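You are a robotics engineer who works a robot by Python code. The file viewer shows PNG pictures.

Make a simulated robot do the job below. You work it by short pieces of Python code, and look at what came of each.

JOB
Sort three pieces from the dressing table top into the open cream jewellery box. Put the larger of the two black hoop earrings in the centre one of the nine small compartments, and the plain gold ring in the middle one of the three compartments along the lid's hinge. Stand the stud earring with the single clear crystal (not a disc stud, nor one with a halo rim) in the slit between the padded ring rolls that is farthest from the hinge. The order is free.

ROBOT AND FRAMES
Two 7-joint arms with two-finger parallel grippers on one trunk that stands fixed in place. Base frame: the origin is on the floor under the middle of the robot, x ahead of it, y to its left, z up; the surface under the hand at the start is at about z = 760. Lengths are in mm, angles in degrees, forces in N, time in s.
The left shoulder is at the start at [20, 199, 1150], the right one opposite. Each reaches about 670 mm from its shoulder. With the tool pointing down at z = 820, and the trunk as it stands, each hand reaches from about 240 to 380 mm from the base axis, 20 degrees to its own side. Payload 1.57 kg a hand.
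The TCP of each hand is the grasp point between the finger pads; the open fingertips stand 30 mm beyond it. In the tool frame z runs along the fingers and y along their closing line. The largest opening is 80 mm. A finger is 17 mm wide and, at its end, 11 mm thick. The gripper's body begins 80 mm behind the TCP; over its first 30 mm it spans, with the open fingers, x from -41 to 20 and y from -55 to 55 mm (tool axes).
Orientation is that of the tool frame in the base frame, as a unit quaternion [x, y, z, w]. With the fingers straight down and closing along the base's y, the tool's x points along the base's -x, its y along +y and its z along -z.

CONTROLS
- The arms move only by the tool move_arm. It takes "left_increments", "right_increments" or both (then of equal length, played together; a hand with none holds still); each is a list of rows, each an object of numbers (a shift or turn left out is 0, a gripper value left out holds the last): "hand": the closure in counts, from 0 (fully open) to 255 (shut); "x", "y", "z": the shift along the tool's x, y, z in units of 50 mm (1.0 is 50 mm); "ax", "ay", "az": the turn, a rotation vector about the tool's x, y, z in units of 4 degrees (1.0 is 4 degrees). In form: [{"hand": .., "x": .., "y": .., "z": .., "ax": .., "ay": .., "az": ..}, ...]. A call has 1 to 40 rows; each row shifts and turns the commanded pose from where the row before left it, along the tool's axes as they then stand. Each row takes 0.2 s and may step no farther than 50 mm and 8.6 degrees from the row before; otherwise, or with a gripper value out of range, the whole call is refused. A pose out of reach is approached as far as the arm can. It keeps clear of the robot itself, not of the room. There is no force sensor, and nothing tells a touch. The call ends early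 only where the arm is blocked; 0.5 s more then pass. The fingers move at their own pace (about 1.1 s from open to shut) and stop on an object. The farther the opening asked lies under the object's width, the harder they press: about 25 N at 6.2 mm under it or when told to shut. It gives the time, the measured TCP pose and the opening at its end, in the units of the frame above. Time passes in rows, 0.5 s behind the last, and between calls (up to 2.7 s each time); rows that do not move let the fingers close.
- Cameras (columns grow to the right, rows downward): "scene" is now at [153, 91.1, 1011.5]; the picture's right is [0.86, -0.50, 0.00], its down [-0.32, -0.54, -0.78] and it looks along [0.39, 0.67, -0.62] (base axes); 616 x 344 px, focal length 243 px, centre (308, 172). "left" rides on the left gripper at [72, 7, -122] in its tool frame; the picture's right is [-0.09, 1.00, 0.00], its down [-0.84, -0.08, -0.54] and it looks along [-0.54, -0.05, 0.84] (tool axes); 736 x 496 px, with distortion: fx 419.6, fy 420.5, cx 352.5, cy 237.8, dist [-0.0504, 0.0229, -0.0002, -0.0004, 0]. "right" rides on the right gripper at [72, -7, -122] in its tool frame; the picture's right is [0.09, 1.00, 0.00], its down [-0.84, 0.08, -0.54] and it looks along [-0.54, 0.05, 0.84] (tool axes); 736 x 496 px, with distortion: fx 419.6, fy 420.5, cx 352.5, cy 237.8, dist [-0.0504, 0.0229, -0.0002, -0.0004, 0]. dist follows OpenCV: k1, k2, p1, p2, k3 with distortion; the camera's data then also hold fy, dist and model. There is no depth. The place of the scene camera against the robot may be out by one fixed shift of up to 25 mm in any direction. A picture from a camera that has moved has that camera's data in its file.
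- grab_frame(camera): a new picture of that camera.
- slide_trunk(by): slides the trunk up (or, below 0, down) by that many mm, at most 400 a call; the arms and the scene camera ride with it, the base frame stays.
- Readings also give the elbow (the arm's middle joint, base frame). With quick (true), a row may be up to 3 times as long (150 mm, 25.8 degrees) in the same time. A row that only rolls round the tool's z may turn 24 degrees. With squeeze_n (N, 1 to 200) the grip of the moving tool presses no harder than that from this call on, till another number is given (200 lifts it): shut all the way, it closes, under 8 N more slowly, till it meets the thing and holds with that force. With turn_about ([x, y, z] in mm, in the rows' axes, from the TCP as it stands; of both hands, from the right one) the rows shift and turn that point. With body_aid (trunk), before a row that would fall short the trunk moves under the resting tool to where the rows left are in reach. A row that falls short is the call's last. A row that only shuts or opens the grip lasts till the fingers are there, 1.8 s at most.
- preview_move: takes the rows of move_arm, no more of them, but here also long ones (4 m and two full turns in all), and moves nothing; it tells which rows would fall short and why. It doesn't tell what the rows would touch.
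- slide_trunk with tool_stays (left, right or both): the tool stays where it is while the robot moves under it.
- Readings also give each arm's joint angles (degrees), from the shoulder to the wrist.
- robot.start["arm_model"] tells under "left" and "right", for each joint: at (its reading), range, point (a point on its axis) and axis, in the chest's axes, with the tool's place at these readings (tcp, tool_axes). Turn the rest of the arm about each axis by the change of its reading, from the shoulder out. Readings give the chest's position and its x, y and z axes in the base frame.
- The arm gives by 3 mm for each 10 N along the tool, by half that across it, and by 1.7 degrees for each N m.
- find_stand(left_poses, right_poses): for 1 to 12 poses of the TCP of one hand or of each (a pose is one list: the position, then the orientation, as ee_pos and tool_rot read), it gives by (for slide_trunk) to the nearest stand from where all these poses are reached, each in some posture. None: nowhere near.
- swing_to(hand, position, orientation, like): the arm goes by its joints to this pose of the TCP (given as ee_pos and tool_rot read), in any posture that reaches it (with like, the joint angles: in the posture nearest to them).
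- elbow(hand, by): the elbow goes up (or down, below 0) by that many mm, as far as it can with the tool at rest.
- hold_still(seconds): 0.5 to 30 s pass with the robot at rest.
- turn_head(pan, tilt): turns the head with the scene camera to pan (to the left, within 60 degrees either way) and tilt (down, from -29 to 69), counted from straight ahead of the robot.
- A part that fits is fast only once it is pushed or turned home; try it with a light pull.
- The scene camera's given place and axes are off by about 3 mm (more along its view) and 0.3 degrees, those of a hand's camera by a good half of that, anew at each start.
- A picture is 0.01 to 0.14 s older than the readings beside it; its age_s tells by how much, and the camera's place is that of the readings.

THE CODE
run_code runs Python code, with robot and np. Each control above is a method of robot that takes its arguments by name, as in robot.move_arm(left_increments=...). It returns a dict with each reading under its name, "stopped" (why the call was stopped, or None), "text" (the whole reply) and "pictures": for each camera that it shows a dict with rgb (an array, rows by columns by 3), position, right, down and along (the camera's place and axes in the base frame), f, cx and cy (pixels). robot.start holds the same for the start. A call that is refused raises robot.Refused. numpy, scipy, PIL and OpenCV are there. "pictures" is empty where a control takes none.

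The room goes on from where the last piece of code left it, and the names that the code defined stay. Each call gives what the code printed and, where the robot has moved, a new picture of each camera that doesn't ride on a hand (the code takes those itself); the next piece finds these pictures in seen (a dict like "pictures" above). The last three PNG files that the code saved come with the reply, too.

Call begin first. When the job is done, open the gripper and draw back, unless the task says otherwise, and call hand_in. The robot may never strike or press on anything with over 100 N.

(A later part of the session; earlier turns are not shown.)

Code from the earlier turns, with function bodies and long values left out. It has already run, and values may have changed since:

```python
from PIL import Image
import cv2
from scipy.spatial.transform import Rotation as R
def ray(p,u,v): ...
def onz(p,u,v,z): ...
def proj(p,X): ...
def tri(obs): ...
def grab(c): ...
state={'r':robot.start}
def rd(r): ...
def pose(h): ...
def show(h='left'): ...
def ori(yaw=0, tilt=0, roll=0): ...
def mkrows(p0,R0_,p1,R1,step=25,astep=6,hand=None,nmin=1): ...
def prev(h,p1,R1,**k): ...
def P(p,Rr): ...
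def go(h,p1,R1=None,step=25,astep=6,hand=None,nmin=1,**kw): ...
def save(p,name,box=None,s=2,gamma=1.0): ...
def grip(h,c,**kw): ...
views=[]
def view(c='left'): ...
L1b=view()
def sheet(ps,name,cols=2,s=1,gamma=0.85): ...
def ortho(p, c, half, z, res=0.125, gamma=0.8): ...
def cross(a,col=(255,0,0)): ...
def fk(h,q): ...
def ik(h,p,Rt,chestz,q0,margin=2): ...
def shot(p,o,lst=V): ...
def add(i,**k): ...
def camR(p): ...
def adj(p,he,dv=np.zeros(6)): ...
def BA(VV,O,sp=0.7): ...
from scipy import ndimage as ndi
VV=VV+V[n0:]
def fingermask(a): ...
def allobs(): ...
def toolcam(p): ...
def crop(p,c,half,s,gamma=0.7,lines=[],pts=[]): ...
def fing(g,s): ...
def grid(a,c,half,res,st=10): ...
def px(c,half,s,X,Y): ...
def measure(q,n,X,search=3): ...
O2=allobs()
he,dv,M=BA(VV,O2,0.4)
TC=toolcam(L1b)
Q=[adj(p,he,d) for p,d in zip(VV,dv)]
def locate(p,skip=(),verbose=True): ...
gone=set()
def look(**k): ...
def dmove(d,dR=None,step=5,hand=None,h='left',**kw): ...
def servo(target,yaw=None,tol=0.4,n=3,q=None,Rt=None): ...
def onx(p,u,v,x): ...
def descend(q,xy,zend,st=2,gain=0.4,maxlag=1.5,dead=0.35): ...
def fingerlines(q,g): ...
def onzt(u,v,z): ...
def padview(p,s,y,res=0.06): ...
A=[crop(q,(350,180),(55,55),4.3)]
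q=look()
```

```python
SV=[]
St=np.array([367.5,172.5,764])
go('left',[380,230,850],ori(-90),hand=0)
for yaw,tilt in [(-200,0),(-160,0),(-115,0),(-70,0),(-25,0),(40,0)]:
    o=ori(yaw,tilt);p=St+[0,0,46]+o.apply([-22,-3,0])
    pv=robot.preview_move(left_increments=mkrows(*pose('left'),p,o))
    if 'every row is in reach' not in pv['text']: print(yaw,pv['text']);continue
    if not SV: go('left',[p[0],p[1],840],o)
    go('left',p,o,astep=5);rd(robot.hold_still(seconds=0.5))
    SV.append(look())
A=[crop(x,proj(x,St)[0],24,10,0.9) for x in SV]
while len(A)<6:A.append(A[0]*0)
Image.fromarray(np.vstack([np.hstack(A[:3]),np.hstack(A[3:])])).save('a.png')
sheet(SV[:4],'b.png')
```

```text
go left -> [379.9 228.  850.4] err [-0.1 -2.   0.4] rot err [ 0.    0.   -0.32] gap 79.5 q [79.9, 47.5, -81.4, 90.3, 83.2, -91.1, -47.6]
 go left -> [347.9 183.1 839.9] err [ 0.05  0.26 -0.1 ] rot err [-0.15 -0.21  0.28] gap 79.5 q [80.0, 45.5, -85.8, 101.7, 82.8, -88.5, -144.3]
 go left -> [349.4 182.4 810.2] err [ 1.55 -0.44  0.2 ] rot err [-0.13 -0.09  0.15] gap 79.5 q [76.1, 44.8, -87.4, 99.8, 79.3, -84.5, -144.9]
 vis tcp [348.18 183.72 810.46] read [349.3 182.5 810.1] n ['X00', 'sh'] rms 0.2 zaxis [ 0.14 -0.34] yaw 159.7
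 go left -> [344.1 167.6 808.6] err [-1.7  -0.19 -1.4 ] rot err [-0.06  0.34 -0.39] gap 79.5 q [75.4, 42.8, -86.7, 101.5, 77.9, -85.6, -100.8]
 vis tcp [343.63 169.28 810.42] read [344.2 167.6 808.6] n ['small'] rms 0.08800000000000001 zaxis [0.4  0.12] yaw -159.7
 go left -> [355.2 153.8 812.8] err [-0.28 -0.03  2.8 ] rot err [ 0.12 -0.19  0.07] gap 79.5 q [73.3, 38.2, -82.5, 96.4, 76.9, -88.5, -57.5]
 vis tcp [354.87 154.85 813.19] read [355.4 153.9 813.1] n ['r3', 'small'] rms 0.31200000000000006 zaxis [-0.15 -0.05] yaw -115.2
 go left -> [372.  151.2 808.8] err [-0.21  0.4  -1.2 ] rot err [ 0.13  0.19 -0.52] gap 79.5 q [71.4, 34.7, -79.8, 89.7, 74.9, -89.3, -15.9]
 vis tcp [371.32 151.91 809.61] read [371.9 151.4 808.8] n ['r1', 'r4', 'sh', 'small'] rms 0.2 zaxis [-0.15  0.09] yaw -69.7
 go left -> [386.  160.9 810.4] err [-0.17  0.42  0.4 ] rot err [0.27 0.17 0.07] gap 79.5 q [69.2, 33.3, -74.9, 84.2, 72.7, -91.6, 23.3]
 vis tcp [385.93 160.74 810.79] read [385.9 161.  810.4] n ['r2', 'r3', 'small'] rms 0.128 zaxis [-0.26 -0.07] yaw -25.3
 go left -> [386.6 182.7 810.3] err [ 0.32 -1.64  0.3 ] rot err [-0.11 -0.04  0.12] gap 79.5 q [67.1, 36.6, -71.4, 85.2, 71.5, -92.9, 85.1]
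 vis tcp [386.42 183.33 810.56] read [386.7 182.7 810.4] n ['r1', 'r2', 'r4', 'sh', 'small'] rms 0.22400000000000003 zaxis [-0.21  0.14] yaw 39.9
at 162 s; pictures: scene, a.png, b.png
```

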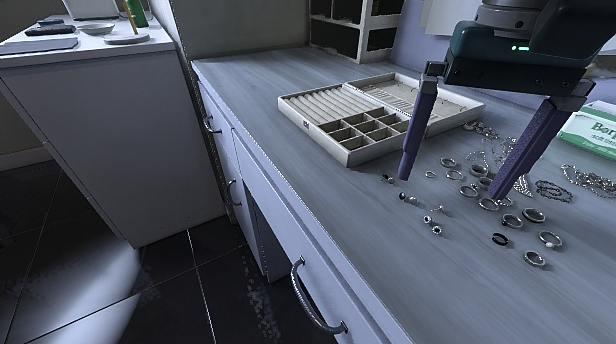

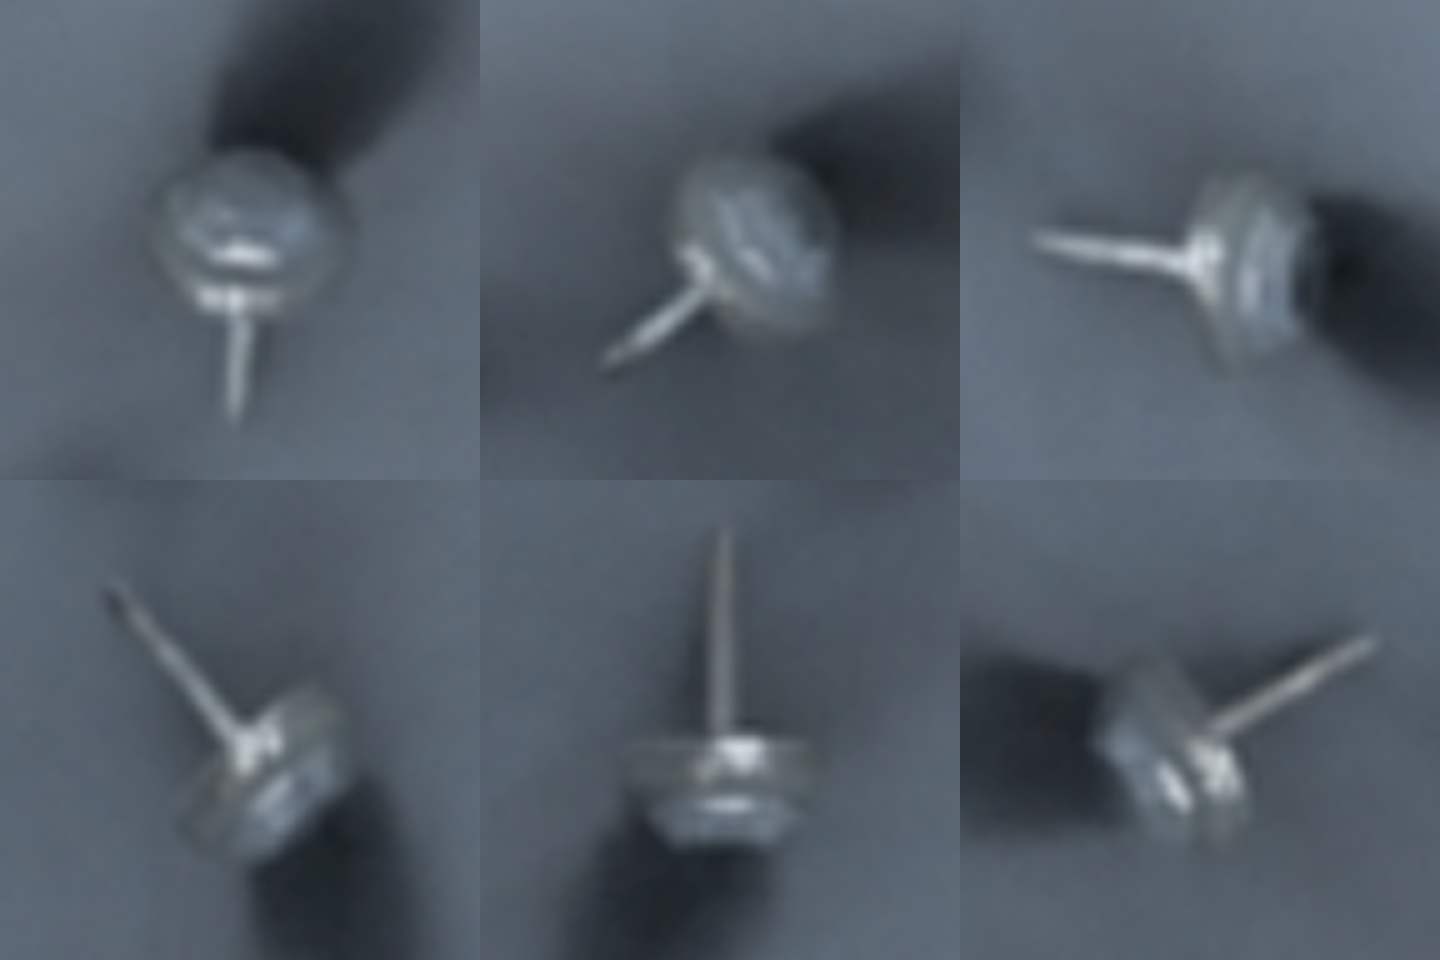

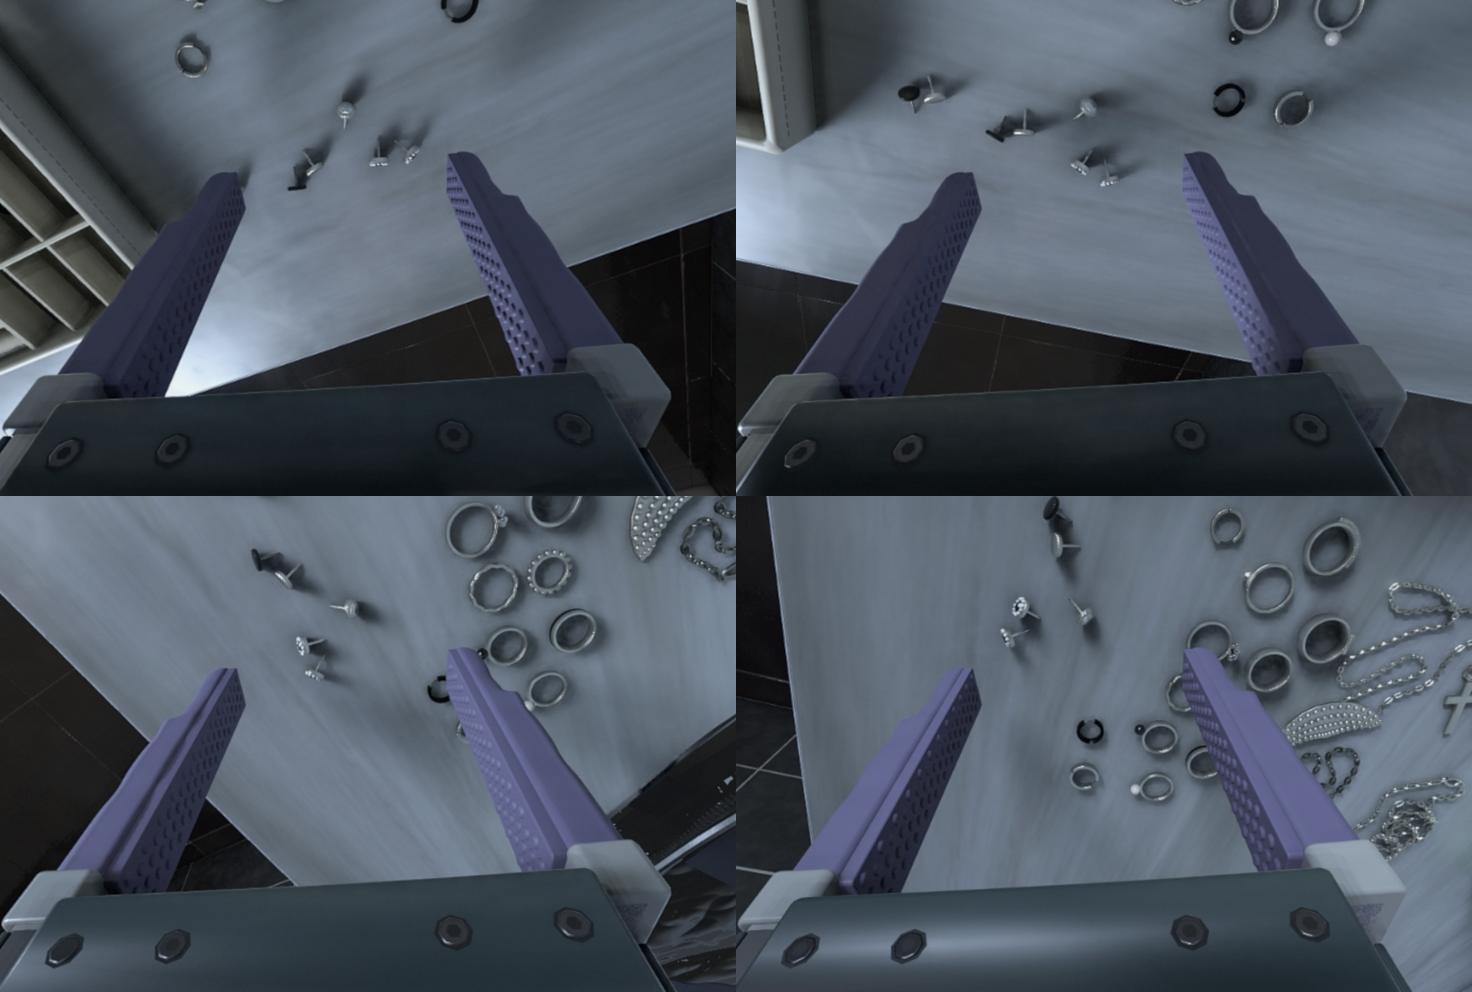

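```python
def cpx(x,X,Y,c=St,half=24,s=10):
    cc=proj(x,c)[0];return int(cc[0]-half)+(X+.5)/s-.5,int(cc[1]-half)+(Y+.5)/s-.5
tips=[(234,425),(120,368),(70,238),(108,105),(246,48),(420,158)]
cups=[(252,240),(272,250),(272,272),(258,282),(242,285),(232,268)]
tip,e=tri([(x,*cpx(x,*t)) for x,t in zip(SV,tips)]);print(tip,e)
cup,e=tri([(x,*cpx(x,*t)) for x,t in zip(SV,cups)]);print(cup,e)
# direction from planes
N=[np.cross(ray(x,*cpx(x,*t))[1],ray(x,*cpx(x,*c_))[1]) for x,t,c_ in zip(SV,tips,cups)];N=np.array([n/np.linalg.norm(n) for n in N])
dd=np.linalg.svd(N)[2][-1];dd*=np.sign(dd@(tip-cup));print(dd,np.degrees(np.arcsin(N@dd)))
d=tip-cup;print(np.linalg.norm(d),'az',np.degrees(np.arctan2(d[1],d[0])),np.degrees(np.arctan2(dd[1],dd[0])),'el',np.degrees(np.arcsin(d[2]/np.linalg.norm(d))),np.degrees(np.arcsin(dd[2])))
print('dia',190/10*np.linalg.norm(SV[4]['position']-cup)/420*0.98)
c=(365,420)
Image.fromarray(np.hstack([grid(ortho(Q[i],c,(45,70),783.5,0.2),c,(45,70),0.2) for i in (5,8)])).save('a.png')
```

```text
[360.97 176.39 762.53] [0.17, 0.22, 0.04, 0.25, 0.11, 0.18]
[368.16 171.96 765.99] [0.23, 0.23, 0.21, 0.07, 0.11, 0.35]
[-0.78  0.47 -0.42] [-0.19  0.23  0.89 -1.41  0.35  0.16]
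9.12103724348749 az 148.37799646544536 148.618163194146 el -22.249862460691407 -24.705068491830527
dia 7.710572530871013
at 162 s; pictures: a.png
```

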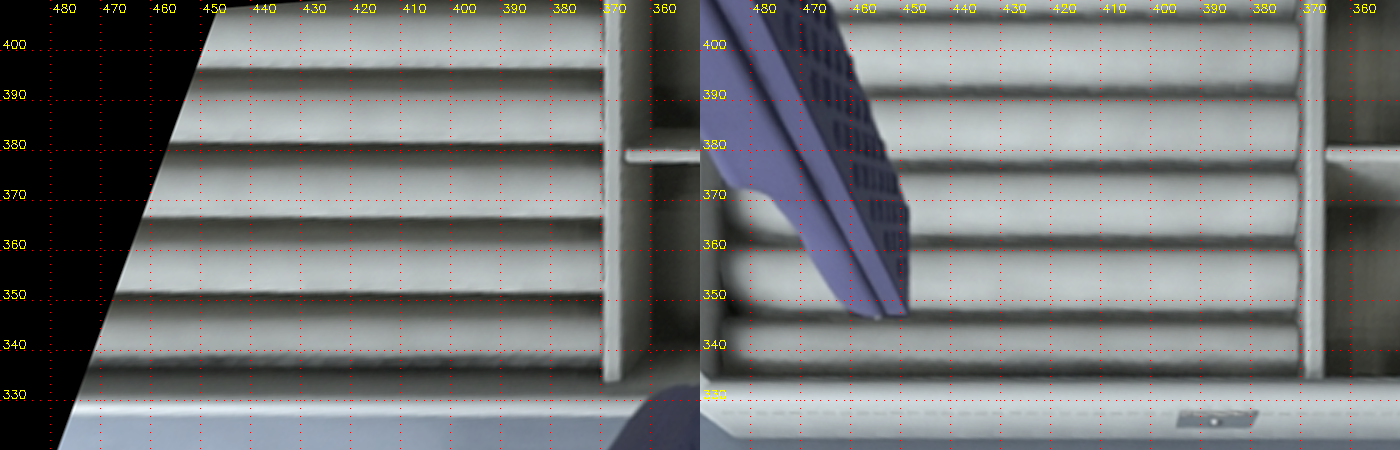

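```python
BV=[]
go('left',[380,200,860],ori(0))
for p,o in [([350,370,850],ori(0)),([385,385,835],ori(0)),([352,385,835],ori(-90)),([352,375,835],ori(-90,-25))]:
    pv=robot.preview_move(left_increments=mkrows(*pose('left'),p,o))
    if 'every row is in reach' not in pv['text']: print(pv['text']);continue
    go('left',p,o,astep=5);rd(robot.hold_still(seconds=0.5))
    BV.append(look())
sheet(BV,'a.png',gamma=1.0)
save(BV[-1],'b.png',(200,60,560,300),4)
```

```text
go left -> [379.4 199.3 859.4] err [-0.6 -0.7 -0.6] rot err [ 0.11 -0.23  0.  ] gap 79.5 q [73.0, 41.9, -70.0, 91.2, 77.3, -98.2, 46.1]
 go left -> [351.2 370.  851.6] err [1.2 0.  1.6] rot err [ 0.11  0.11 -0.11] gap 79.5 q [66.9, 66.7, -65.1, 85.5, 80.9, -92.8, 16.6]
 vis tcp [350.05 370.89 851.81] read [350.9 369.8 851.4] n ['X01', 'X10', 'X11', 'r1', 'r2', 'sh'] rms 0.24 zaxis [-0.18  0.04] yaw -0.1
 go left -> [385.6 386.6 835.3] err [0.6 1.6 0.3] rot err [0.   0.23 0.  ] gap 79.5 q [69.1, 56.9, -65.9, 66.0, 77.2, -91.3, 6.6]
 vis tcp [386.41 386.79 836.23] read [385.9 387.  835.3] n ['X00', 'X01', 'X11', 'r1', 'r4', 'sh'] rms 0.27599999999999997 zaxis [-0.23  0.05] yaw -0.1
 go left -> [350.9 385.  833. ] err [-1.1  0.  -2. ] rot err [-0.24  0.08  0.  ] gap 79.5 q [67.2, 67.4, -69.3, 82.2, 81.6, -88.0, -76.6]
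 vis tcp [350.91 385.23 834.53] read [350.9 384.9 833.1] n ['X00', 'X01'] rms 0.072 zaxis [ 0.4  -0.01] yaw -90.1
 go left -> [352.2 374.  835.5] err [ 0.2 -1.   0.5] rot err [ 0.2  -0.24 -0.21] gap 79.5 q [63.7, 63.3, -62.6, 56.4, 103.2, -91.2, -99.7]
 vis tcp [352.44 373.58 835.89] read [352.4 373.9 835.6] n ['X00', 'X01', 'X11', 'small'] rms 0.168 zaxis [ -0.3 -24.3] yaw -90.0
at 174 s; pictures: scene, a.png, b.png
```

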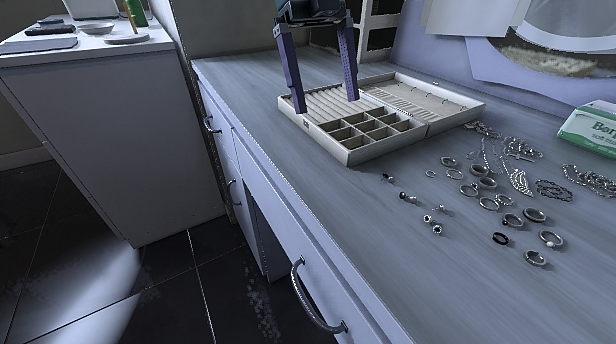

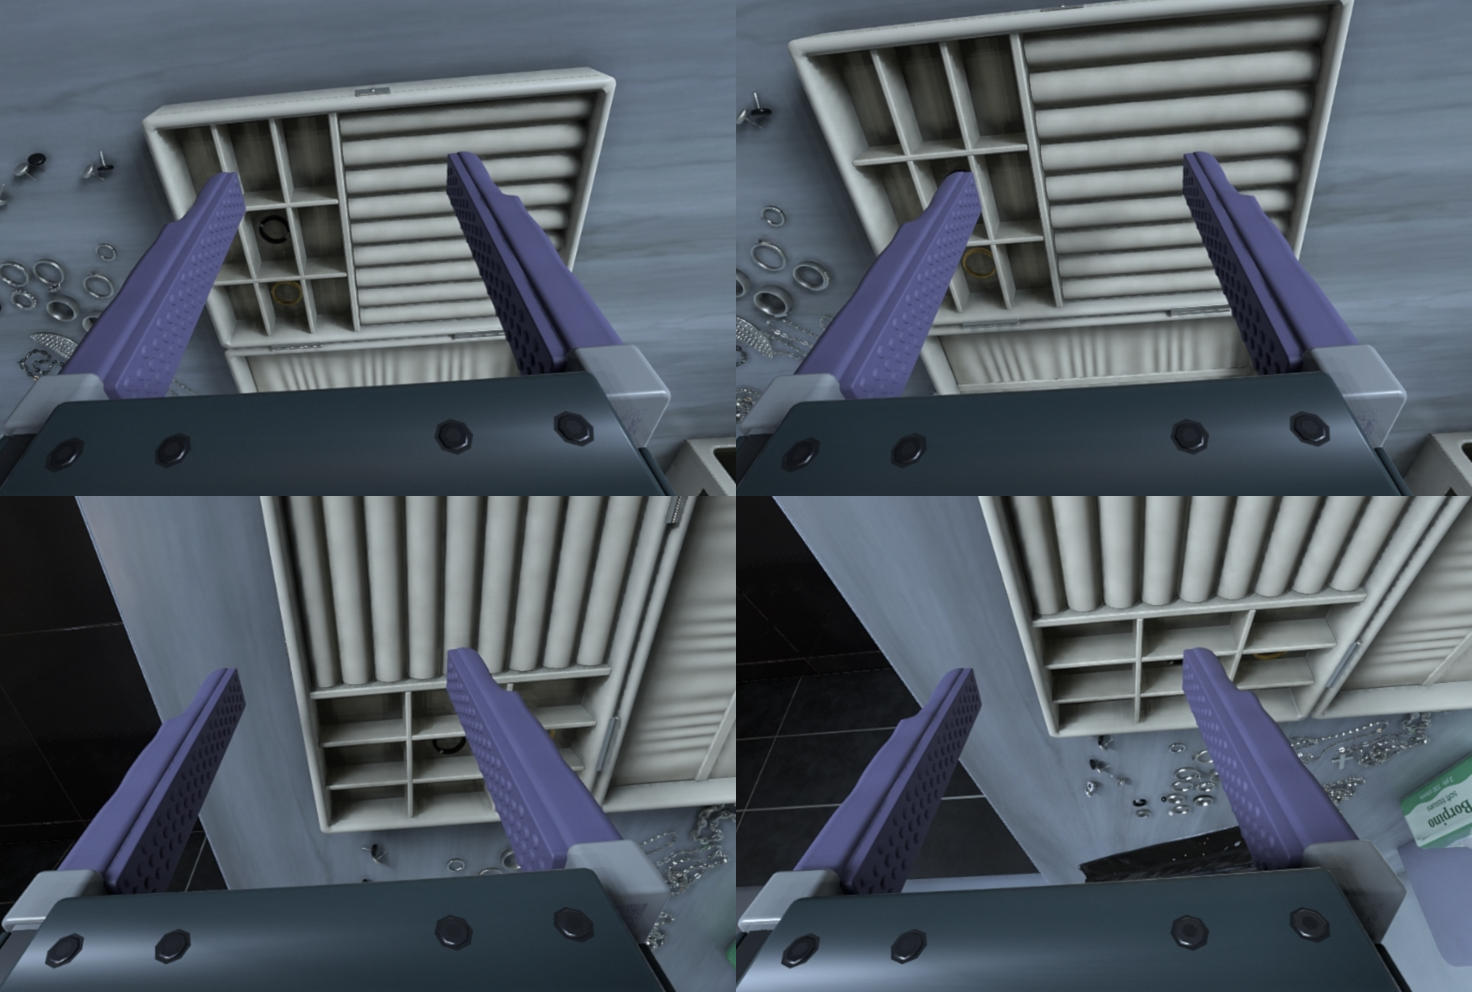

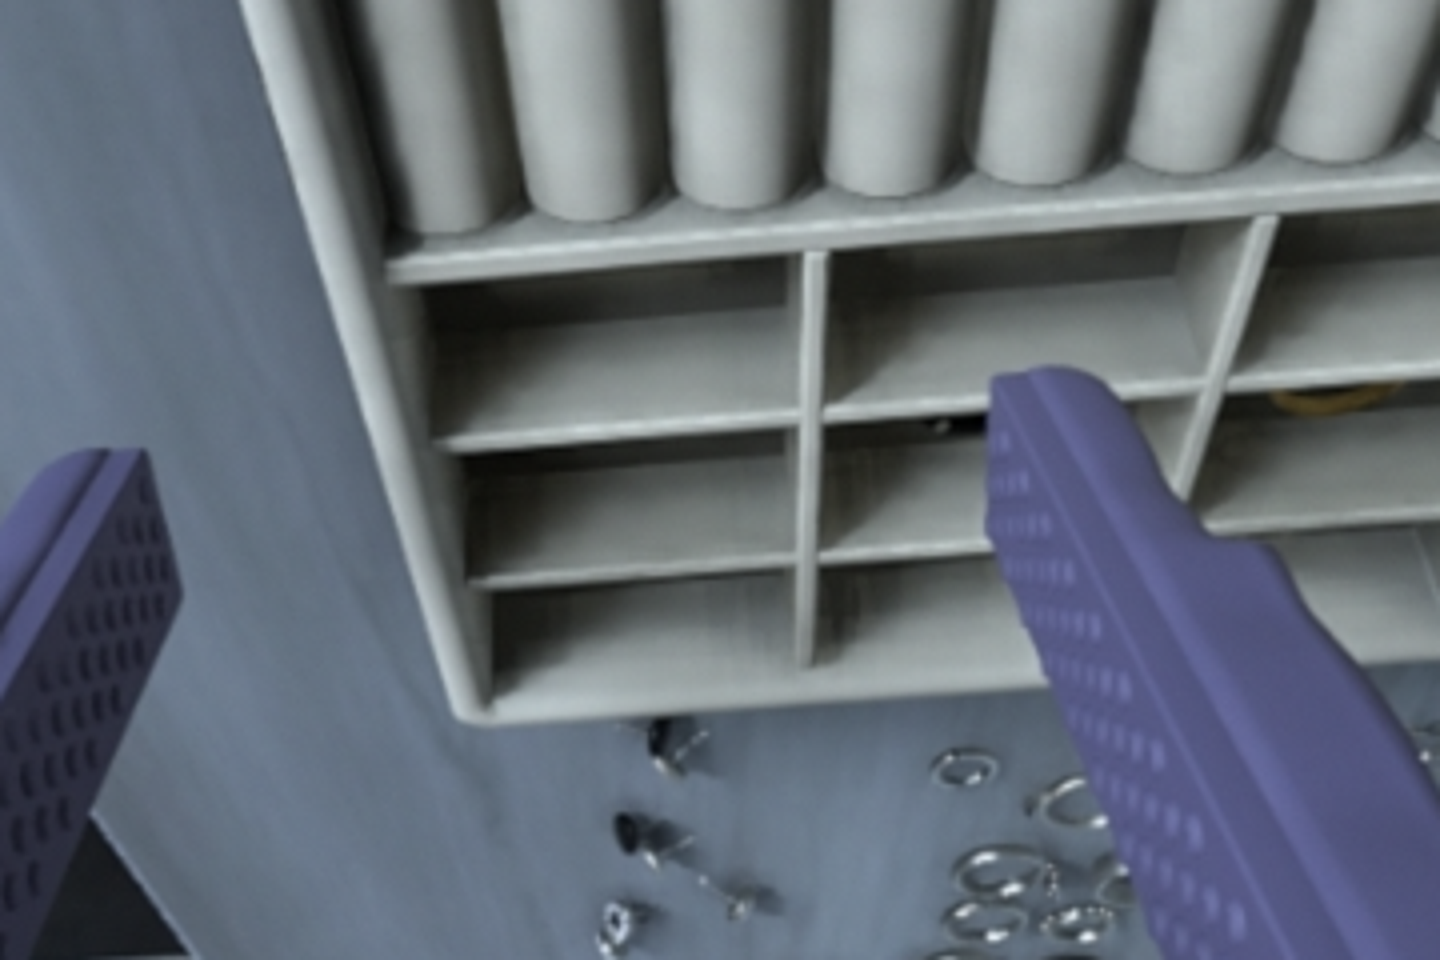

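```python
def vplane(p,y,x0,x1,z0,z1,res=0.06,gamma=0.7,st=5):
    xs=np.arange(x0,x1,res);zs=np.arange(z1,z0,-res)
    Z,X=np.meshgrid(zs,xs,indexing='ij')
    uv=proj(p,np.stack([X.ravel(),np.full(X.size,y),Z.ravel()],1)).reshape(*X.shape,2).astype(np.float32)
    a=cv2.remap(p['rgb'],uv[...,0],uv[...,1],cv2.INTER_CUBIC);a=np.ascontiguousarray((255*(a/255.)**gamma).astype(np.uint8))
    for z in np.arange(np.ceil(z0/st)*st,z1,st):
        i=int((z1-z)/res)
        if i<a.shape[0]: a[i,::10]=(255,0,0);cv2.putText(a,f'{z:.0f}',(2,i-2),0,0.4,(255,255,0))
    for x in np.arange(np.ceil(x0/st)*st,x1,st):
        j=int((x-x0)/res);a[::10,j]=(255,0,0);cv2.putText(a,f'{x:.0f}',(j+2,12),0,0.4,(255,255,0))
    return a
Image.fromarray(np.vstack([vplane(BV[i],369.2,322,400,765,795) for i in (3,2)])).save('a.png')
c=(355,410)
Image.fromarray(np.vstack([grid(ortho(BV[i],c,(32,70),778,0.12,1),c,(32,70),0.12,5) for i in (1,2)])).save('b.png')
print([b['position'] for b in BV])
# front wall top: clasp and corner
print(tri([(BV[0],144,122),(BV[1],790-736,43),(BV[2],327,828-496),(BV[3],1054-736,733-496)]))
print(tri([(BV[0],335,114),(BV[1],1016-736,35),(BV[2],312,695-496),(BV[3],1033-736,623-496)]))
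```

```text
[array([280.64, 381.44, 973.82]), array([317.12, 397.38, 958.3 ]), array([360.71, 455.03, 956.38]), array([363.42, 488.44, 916.53])]
(array([329.84, 279.17, 781.87]), [0.37, 1.49, 1.09, 0.58])
(array([334.79, 368.37, 785.07]), [0.51, 0.33, 0.69, 0.13])
at 174 s; pictures: a.png, b.png
```

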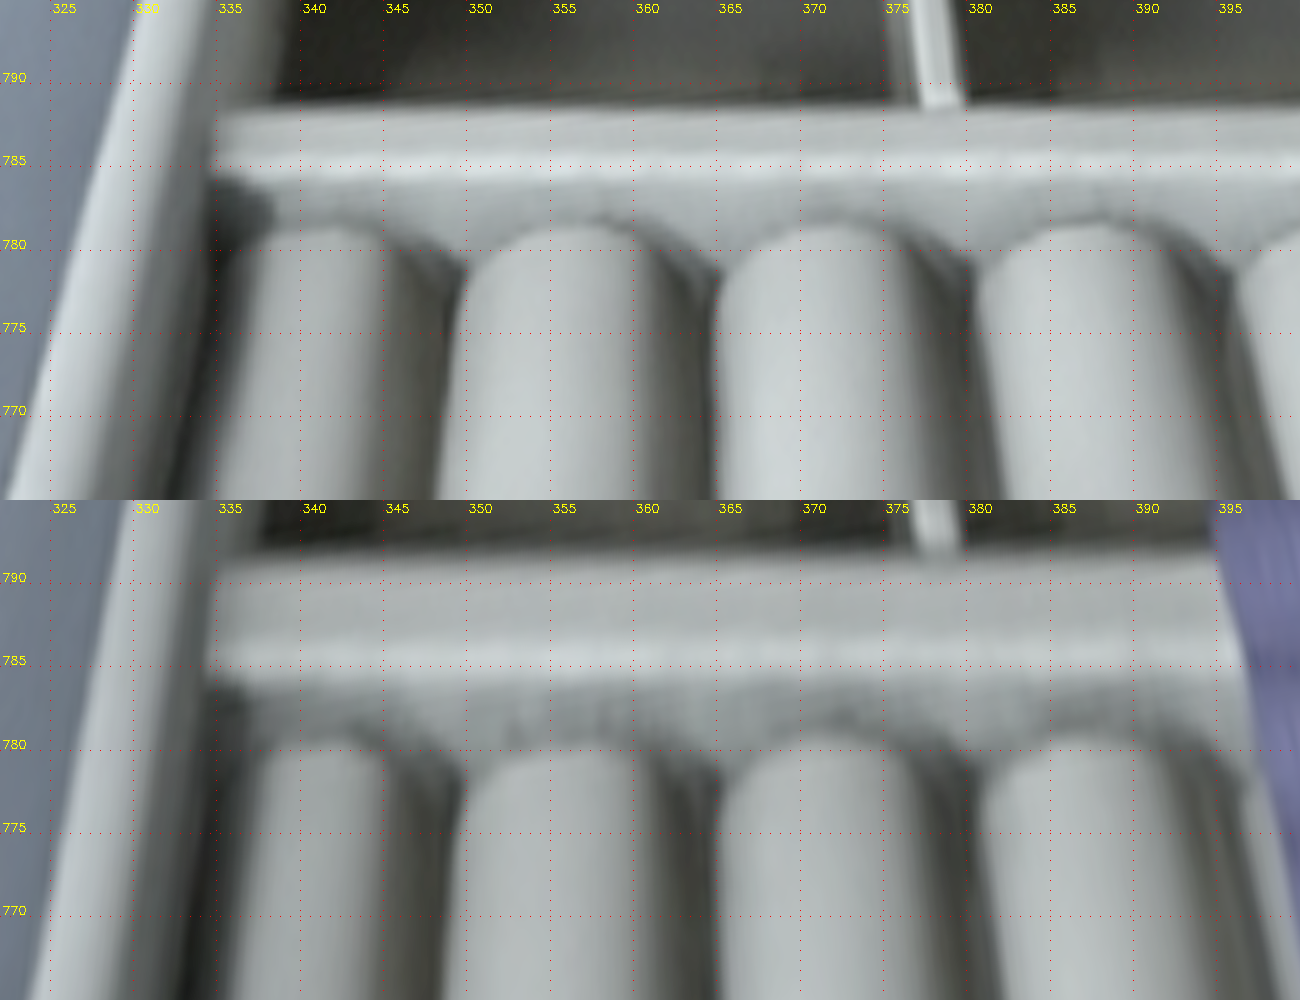

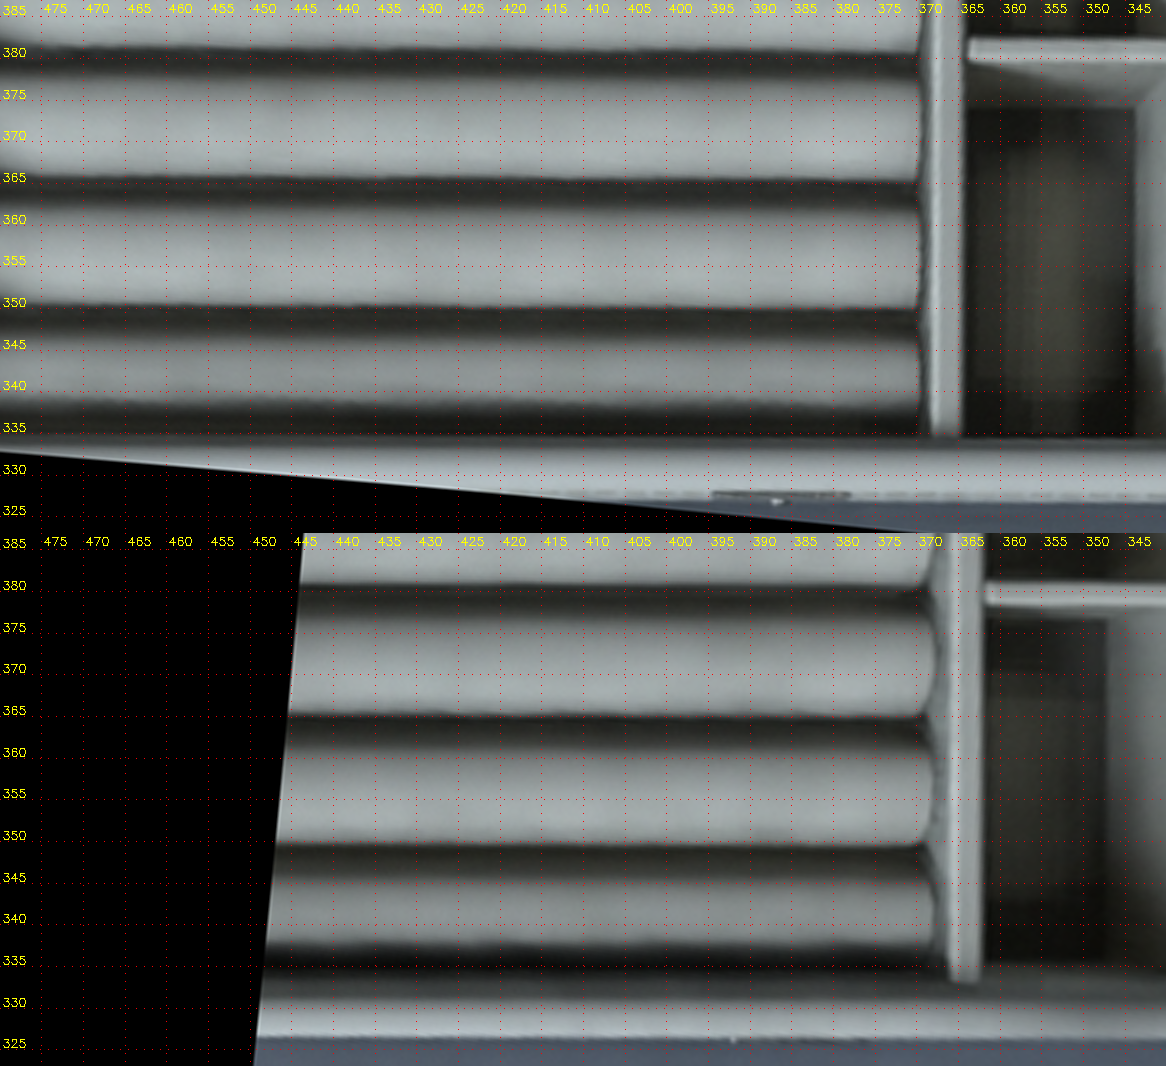

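```python
def ony(p,u,v,y):
    o,d=ray(p,u,v);return o+d*(y-o[1])/d[1]
print('wall top',ony(BV[3],400,235.75,280.5),ony(BV[3],400,235.75,282))
c=(400,282)
for i in (0,1,2,3):
    a=ortho(BV[i],(365,283),(4,14),786,0.1,1).mean((0,2));g=np.gradient(ndi.gaussian_filter1d(a,2))
    print(i,BV[i]['position'],'outer edge y@786',297-(np.argmin(g)+.5)*.1)
a=ortho(Q[0],(365,283),(4,14),786,0.1,1);
qpick=np.array([76.1, 44.8, -87.4, 99.8, 79.3, -84.5, -150])
for cz in (1150,1090,1030,970):
    q_,e,pts=ik('left',np.array([373,169,791]),ori(148.5,-2.5),cz,qpick);print(cz,'pick',round(e,1),q_.round(0),pts[3].round(0))
    for y in (400,440):
      for yaw in (180,195,165):
        o=ori(yaw,63);p=np.array([349,y,784])-o.apply([-6,0,25.5])
        qq=q_.copy()
        p0=np.array([373,169,860.]);o0=ori(148.5,-2.5);rv=(o0.inv()*o).as_rotvec();emax=0
        for s in np.linspace(0,1,9):
            qq,e,pts=ik('left',p0+(p-p0)*s,o0*R.from_rotvec(rv*s),cz,qq);emax=max(e,emax)
        print('   ',y,yaw,round(emax,1),round(e,1),qq.round(0),'elb',pts[3].round(0),'wr',pts[5].round(0))
```

```text
wall top [378.43 280.5  786.63] [378.32 282.   787.57]
0 [280.64 381.44 973.82] outer edge y@786 280.65
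1 [317.12 397.38 958.3 ] outer edge y@786 279.35
2 [360.71 455.03 956.38] outer edge y@786 279.95
3 [363.42 488.44 916.53] outer edge y@786 279.95
1150 pick 0.0 [  69.   32.  -92.   77.   75.  -76. -164.] [ 222.  303. 1070.]
    400 180 0.0 0.0 [ 28.  81. -92.  97. -71. -40. -24.] elb [  47.  432. 1095.] wr [142. 400. 896.]
    400 195 0.0 0.0 [ 30.  77. -93. 106. -44. -54. -43.] elb [  57.  428. 1082.] wr [149. 346. 896.]
    400 165 0.0 0.0 [  13.   81.  -73.   82. -115.  -35.   11.] elb [  41.  432. 1089.] wr [149. 454. 896.]
    440 180 0.0 0.0 [ 30.  82. -95.  87. -83. -38.  -8.] elb [  47.  433. 1097.] wr [142. 440. 896.]
    440 195 0.0 0.0 [ 31.  80. -95.  98. -50. -47. -34.] elb [  52.  431. 1091.] wr [149. 386. 896.]
    440 165 0.0 0.0 [  36.   79. -102.   69.   61.   44. -156.] elb [  58.  429. 1089.] wr [149. 494. 896.]
1090 pick 0.0 [  75.   35.  -89.   85.   79.  -84. -161.] [ 223.  317. 1037.]
    400 180 0.0 0.0 [  67.   94. -122.  111.  -63.  -32.  -33.] elb [  17.  440. 1076.] wr [142. 400. 896.]
    400 195 0.0 0.0 [  48.   89. -105.  120.  -36.  -52.  -52.] elb [  37.  439. 1065.] wr [149. 346. 896.]
    400 165 0.0 0.0 [  74.   95. -128.   97.   64.   27. -167.] elb [  16.  440. 1074.] wr [149. 454. 896.]
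    440 180 0.0 0.0 [  95.   99. -145.  101.  -82.  -23.  -16.] elb [  -1.  439. 1067.] wr [142. 440. 896.]
    440 195 0.0 0.0 [  56.   92. -111.  113.  -42.  -43.  -44.] elb [  26.  440. 1074.] wr [149. 386. 896.]
    440 165 0.0 0.0 [  -7.   93.  -51.   85.   58.   37. -154.] elb [  35.  440. 1079.] wr [149. 494. 896.]
1030 pick 0.0 [  82.   37.  -85.   89.   85.  -92. -159.] [ 225.  323. 1004.]
    400 180 0.0 0.0 [ 108.  116. -136.  122.    6.  -13. -115.] elb [-61. 422. 985.] wr [142. 400. 896.]
    400 195 0.0 0.0 [  71.  101. -114.  132.  -21.  -46.  -69.] elb [  -5.  439. 1027.] wr [149. 346. 896.]
    400 165 0.0 0.0 [  28.  105.  -78.  107.   66.   25. -163.] elb [   7.  437. 1066.] wr [149. 454. 896.]
    440 180 0.0 0.0 [ 104.  115. -131.  112.   35.   -4. -141.] elb [-58. 425. 993.] wr [142. 440. 896.]
    440 195 0.0 0.0 [  92.  108. -128.  124.  -17.  -32.  -78.] elb [ -35.  434. 1012.] wr [149. 386. 896.]
    440 165 1.5 0.0 [ -12.  109.  -51.   96.   70.   42. -156.] elb [  48.  432. 1085.] wr [149. 494. 896.]
970 pick 0.0 [  89.   37.  -82.   89.   90. -100. -159.] [227. 322. 972.]
    400 180 0.0 0.0 [  97.  119. -114.  129.   40.  -19. -140.] elb [-73. 421. 949.] wr [142. 400. 896.]
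    400 195 0.0 0.0 [  88.  111. -111.  140.    5.  -44.  -96.] elb [-45. 431. 963.] wr [149. 346. 896.]
    400 165 5.8 0.0 [   9.  120.  -61.  114.   72.   31. -158.] elb [  16.  418. 1071.] wr [149. 454. 896.]
    440 180 0.0 0.0 [  86.  117. -106.  119.   66.   -9. -164.] elb [-68. 424. 968.] wr [142. 440. 896.]
    440 195 0.0 0.0 [  98.  117. -115.  131.   17.  -34. -111.] elb [-64. 424. 948.] wr [149. 386. 896.]
    440 165 16.5 0.0 [  -1.  120.  -58.  102.   66.   41. -147.] elb [  36.  417. 1072.] wr [149. 494. 896.]
at 174 s; pictures: none, as the robot has not moved
```

```python
go('left',[352,330,860],ori(-90))
rd(robot.slide_trunk(by=55,tool_stays='left'));show();show('right')
go('left',[360,230,850],ori(-211.5))
def gomove(h,g1,R1,gt,step=15,astep=4,doit=True,**kw):
    # move so that tool point gt goes straight to g1 while turning to R1
    p0,Rr=pose(h);g0=p0+Rr.apply(gt);g1=np.array(g1,float);rv=(Rr.inv()*R1).as_rotvec()
    n=max(1,int(np.ceil(np.linalg.norm(g1-g0)/step)),int(np.ceil(np.degrees(np.linalg.norm(rv))/astep)))
    rows=[];pc,Rc=p0,Rr
    for i in range(1,n+1):
        Rn=Rr*R.from_rotvec(rv*i/n);pn=g0+(g1-g0)*i/n-Rn.apply(gt)
        rows+=mkrows(pc,Rc,pn,Rn,50,8.5);pc,Rc=pn,Rn
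    assert len(rows)<=40,len(rows)
    pv=robot.preview_move(**{h+'_increments':rows})
    if 'every row is in reach' not in pv['text']: print(pv['text']);return None
    if not doit: print('ok');return rows
    r=rd(robot.move_arm(**{h+'_increments':rows},**kw));p,Rm=pose(h)
    print(' gomove ->',p+Rm.apply(gt),'rot err',np.degrees((R1.inv()*Rm).as_rotvec()),'gap',r[h+'_finger_gap'],'q',r[h+'_joint angles'],'t',r['time_s'])
    return r
GT=np.array([-6,0.3,25.5])
gomove('left',[349,400,825],ori(180,63),GT,doit=False)
```

```text
 go left -> [351.  330.4 861.5] err [-1.   0.4  1.5] rot err [-0.41  0.24 -0.16] gap 79.5 q [70.5, 64.5, -68.6, 92.7, 81.5, -93.7, -63.6]
t 177.3 left [351.3, 329.0, 861.0] [0.707, 0.708, 0.001, 0.002] gap 79.5 q [66.0, 63.6, -73.8, 90.2, 79.3, -84.3, -64.3] elb [142.3, 402.6, 1095.4] chest [0.0, -0.6, 1142.5]
t 177.3 right [289.3, -70.2, 1004.6] [0.0, 1.0, 0.0, 0.0] gap 80.0 q [90.5, 25.6, -73.3, 109.9, -83.6, 105.8, -94.7] elb [246.8, -279.4, 1154.1] chest [0.0, -0.6, 1142.5]
 go left -> [359.4 232.6 850.7] err [-0.6  2.6  0.7] rot err [0.25 0.05 0.41] gap 79.5 q [69.3, 50.1, -80.3, 94.9, 76.0, -84.8, -167.6]
ok
at 182 s; pictures: scene
```

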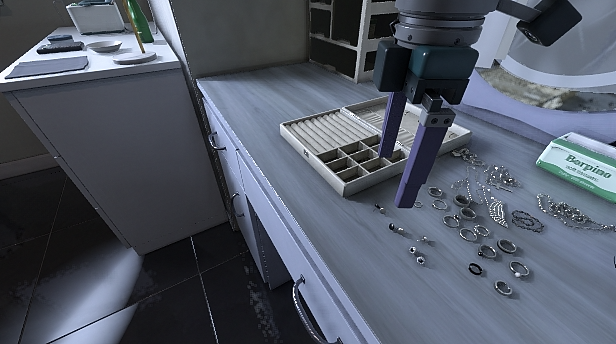

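```python
gomove('left',[352,230,830],ori(-170,0),GT)
r=gomove('left',[349,400,825],ori(180,63),GT,step=10,astep=3)
rd(robot.hold_still(seconds=0.5));q=look();show()
save(q,'a.png',gamma=0.9)
```

```text
gomove -> [353.46 229.54 829.9 ] rot err [-0.23 -0.02 -0.21] gap 79.5 q [68.0, 50.0, -77.9, 94.9, 75.9, -86.2, -126.0] t 184.5
 gomove -> [347.98 398.85 823.65] rot err [ 0.1  -0.07  0.06] gap 79.5 q [38.0, 90.9, -97.9, 107.9, -65.6, -36.4, -29.6] t 189.2
 vis tcp [328.4  400.24 843.43] read [328.1 399.  840.6] n ['X00', 'X10', 'X11', 'r1', 'sh'] rms 0.27999999999999997 zaxis [51.07  0.06] yaw 180.0
t 189.7 left [328.1, 399.0, 840.6] [0.853, 0.0, 0.521, -0.002] gap 79.5 q [38.0, 90.9, -97.9, 107.9, -65.4, -36.4, -29.8] elb [29.7, 439.8, 1128.6] chest [0.1, 0.1, 1146.8]
at 190 s; pictures: scene, a.png
```

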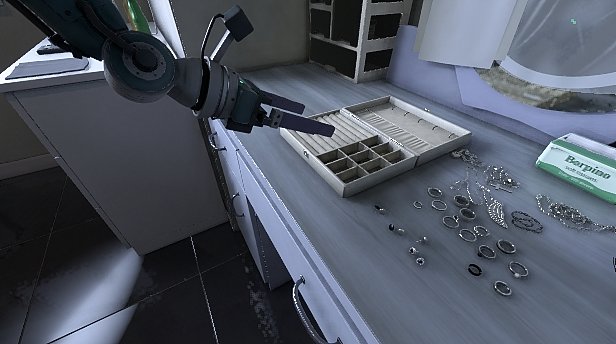

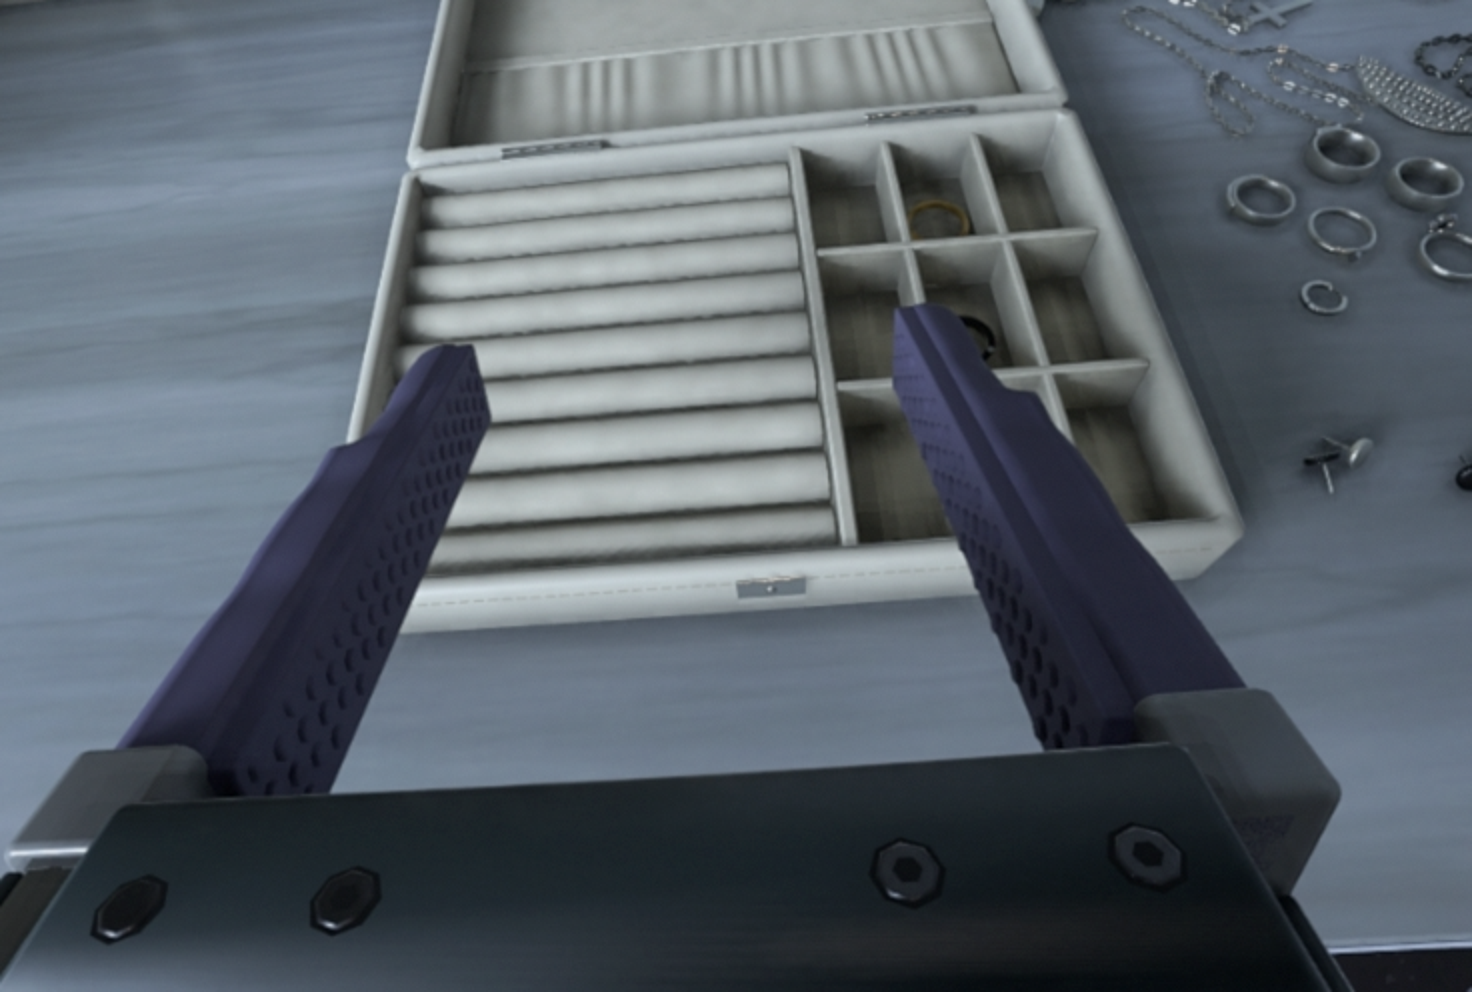

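```python
TV=[views[-1]]
gomove('left',[349,370,815],ori(180,55),GT);rd(robot.hold_still(seconds=0.5));look();TV.append(views[-1])
gomove('left',[345,300,815],ori(190,40),GT);rd(robot.hold_still(seconds=0.5));look();TV.append(views[-1])
raw=lambda x:[v for v in views if v['rgb'] is x['rgb']][0]
extra=[raw(x) for x in SV+BV]+TV
VV2=VV+extra
O3=[o for o in O2 if o[1] not in('bd',)]
for k,p in enumerate(extra):
    qq=locate(p,verbose=False)
    for n,X in M.items():
        if n in('gold','big','bd'): continue
        m=measure(qq,n,X,search=2)
        if m is not None: O3.append((len(VV)+k,n,*m[0]))
old=dict(he=he.copy(),M={k:v.copy() for k,v in M.items()},TC=TC)
he,dv2,M=BA(VV2,O3,0.4)
TC=toolcam(L1b);print(TC['position'])
```

```text
gomove -> [350.1  369.92 816.72] rot err [-0.41 -0.13  0.04] gap 79.5 q [40.3, 90.9, -93.7, 115.2, -39.1, -29.7, -55.0] t 190.9
 vis tcp [331.86 370.94 838.39] read [332.6 370.7 836.4] n ['X01', 'X10', 'X11', 'r1', 'r2', 'sh'] rms 0.248 zaxis [46.93 -0.28] yaw 179.7
 gomove -> [343.93 301.24 814.85] rot err [ 0.24  0.18 -0.3 ] gap 79.5 q [47.8, 79.1, -87.1, 129.7, 12.6, -58.1, -90.6] t 192.9
 vis tcp [333.08 299.59 839.9 ] read [332.4 298.5 838. ] n ['X00', 'X01', 'X10', 'X11', 'r1', 'r2', 'r3', 'r4', 'sh', 'small'] rms 0.248 zaxis [36.6   6.49] yaw -169.9
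he [ 3.6   0.46  1.63 -0.01  0.08 -0.07] sd [0.22 0.32 0.5  0.06 0.05 0.08] rms px 0.15606512958659713 max 0.6591684568721803
[[ 0.19  0.24 -0.25  0.01 -0.02  0.1 ]
 [-0.09  0.06 -0.48 -0.04  0.03  0.11]
 [-0.1  -0.24 -0.37 -0.07  0.04  0.02]
 [-0.19  0.17  0.55 -0.    0.04  0.05]
 [-0.04  0.3  -0.66  0.05 -0.01 -0.02]
 [-1.21 -0.41 -0.02 -0.05  0.1   0.01]
 [-0.08 -0.84 -0.74  0.06  0.02  0.06]
 [ 0.03  0.48  0.17 -0.01 -0.03  0.06]
 [-0.23 -0.77 -0.36 -0.04  0.08 -0.02]
 [ 0.05  0.72  0.34  0.04 -0.07  0.03]
 [ 0.5  -0.22 -0.11 -0.05 -0.08  0.07]
 [-0.04  0.29  0.22 -0.02 -0.04  0.05]
 [-0.15  0.28  0.23  0.01 -0.04  0.11]
 [ 0.03  0.48 -0.01  0.04  0.01 -0.13]
 [ 0.47 -0.34  0.1  -0.05 -0.05  0.02]
 [ 0.56 -0.04 -0.12  0.01 -0.07  0.02]
 [-0.15 -0.02 -0.23  0.02  0.03 -0.08]
 [-0.18 -0.32 -0.11 -0.03  0.03 -0.04]
 [-0.   -0.16  0.44 -0.03 -0.02  0.02]
 [-0.05  0.23  0.2   0.04 -0.   -0.09]
 [ 0.08 -0.38 -0.36  0.05  0.09 -0.08]
 [-0.27 -0.18  0.09 -0.04  0.04 -0.03]
 [ 1.36  0.21 -0.04  0.01 -0.05  0.03]
 [ 0.2  -0.13  0.53 -0.   -0.08 -0.06]
 [ 0.04  0.56  0.21  0.09 -0.02 -0.04]
 [-0.15 -0.13  0.58 -0.03  0.01 -0.08]]
X00 [378.07 311.78 782.66] [0.2  0.2  0.47]
X01 [378.09 339.42 782.69] [0.22 0.22 0.47]
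X10 [425.23 311.82 782.61] [0.28 0.22 0.51]
X11 [425.21 339.44 782.63] [0.27 0.24 0.48]
big [411.11 235.09 762.58] [0.22 0.2  0.53]
bp [407.47 126.24 763.7 ] [0.26 0.31 0.57]
gold [309.48 230.33 762.63] [0.2  0.19 0.56]
r1 [435.84 201.1  763.08] [0.26 0.24 0.54]
r2 [421.95 173.87 763.36] [0.26 0.25 0.56]
r3 [421.61 149.92 763.24] [0.29 0.3  0.6 ]
r4 [450.82 220.59 764.29] [0.3  0.23 0.56]
sh [410.56 216.8  762.7 ] [0.2  0.19 0.51]
small [385.51 118.5  762.51] [0.25 0.32 0.57]
[  70.4    10.46 -120.88]
at 193 s; pictures: scene
```

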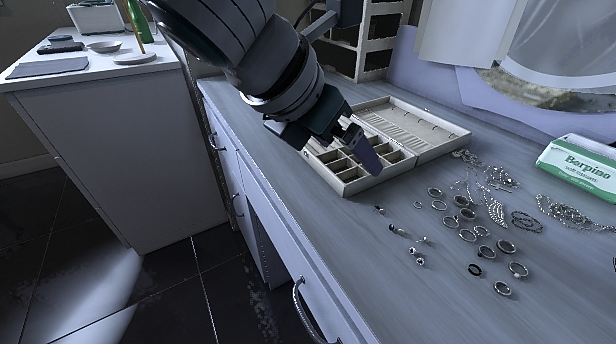

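```python
gone.discard('bp')
tp=[cpx(x,*t) for x,t in zip(SV,tips)];cp_=[cpx(x,*t) for x,t in zip(SV,cups)]
SV2=[adj(raw(x),he,dv2[len(VV)+k]) for k,x in enumerate(SV)]
tip,e=tri([(x,*t) for x,t in zip(SV2,tp)]);print(tip,e)
cup,e=tri([(x,*t) for x,t in zip(SV2,cp_)]);print(cup,e)
d=tip-cup;print(np.linalg.norm(d),'az',np.degrees(np.arctan2(d[1],d[0])),'el',np.degrees(np.arcsin(d[2]/np.linalg.norm(d))))
for nm,a in [('nearL',px((225,195),40,6,305,105)),('farL',px((225,195),40,6,361,322)),('nearR',px((468,175),40,6,122,118)),('farR',px((468,175),40,6,116,358))]:
    print(nm,onz(TC,*a,29.1))
BV2=[adj(raw(x),he,dv2[len(VV)+6+k]) for k,x in enumerate(BV)]
Image.fromarray(np.vstack([vplane(BV2[i],369.3,322,400,765,795) for i in (3,2)])).save('b.png')
gomove('left',[360,200,825],ori(-180,0),GT)
OP=ori(-211.5,-1.5)
gomove('left',cup+[0,0,35],OP,GT)
grip('left',205)
q=look();save(q,'a.png',gamma=0.9)
```

```text
[360.86 176.49 761.46] [0.06, 0.23, 0.18, 0.24, 0.12, 0.15]
[368.08 172.07 764.92] [0.24, 0.23, 0.36, 0.12, 0.11, 0.33]
9.137632746508006 az 148.50888976796466 el -22.224805359290677
nearL [  8.14 -40.68  29.1 ]
farL [ -7.9  -40.67  29.1 ]
nearR [ 8.02 41.23 29.1 ]
farR [-8.95 41.34 29.1 ]
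 gomove -> [359.55 200.83 824.46] rot err [0.23 0.34 0.23] gap 79.5 q [71.4, 44.1, -83.8, 92.5, 76.1, -83.9, -131.7] t 196.1
 gomove -> [368.11 171.31 801.12] rot err [-0.2  -0.47 -0.5 ] gap 79.5 q [72.7, 34.5, -89.5, 83.3, 77.6, -81.0, -161.3] t 198.1
 grip 205 gap 16.6 [374.1, 168.5, 826.3]
 vis tcp [373.67 168.93 825.86] read [374.1 168.5 826.3] n ['X00', 'X01', 'X10', 'bp', 'r1', 'r2', 'r4', 'sh', 'small'] rms 0.40800000000000003 zaxis [-1.84  0.95] yaw 148.7
at 203 s; pictures: scene, b.png, a.png
```

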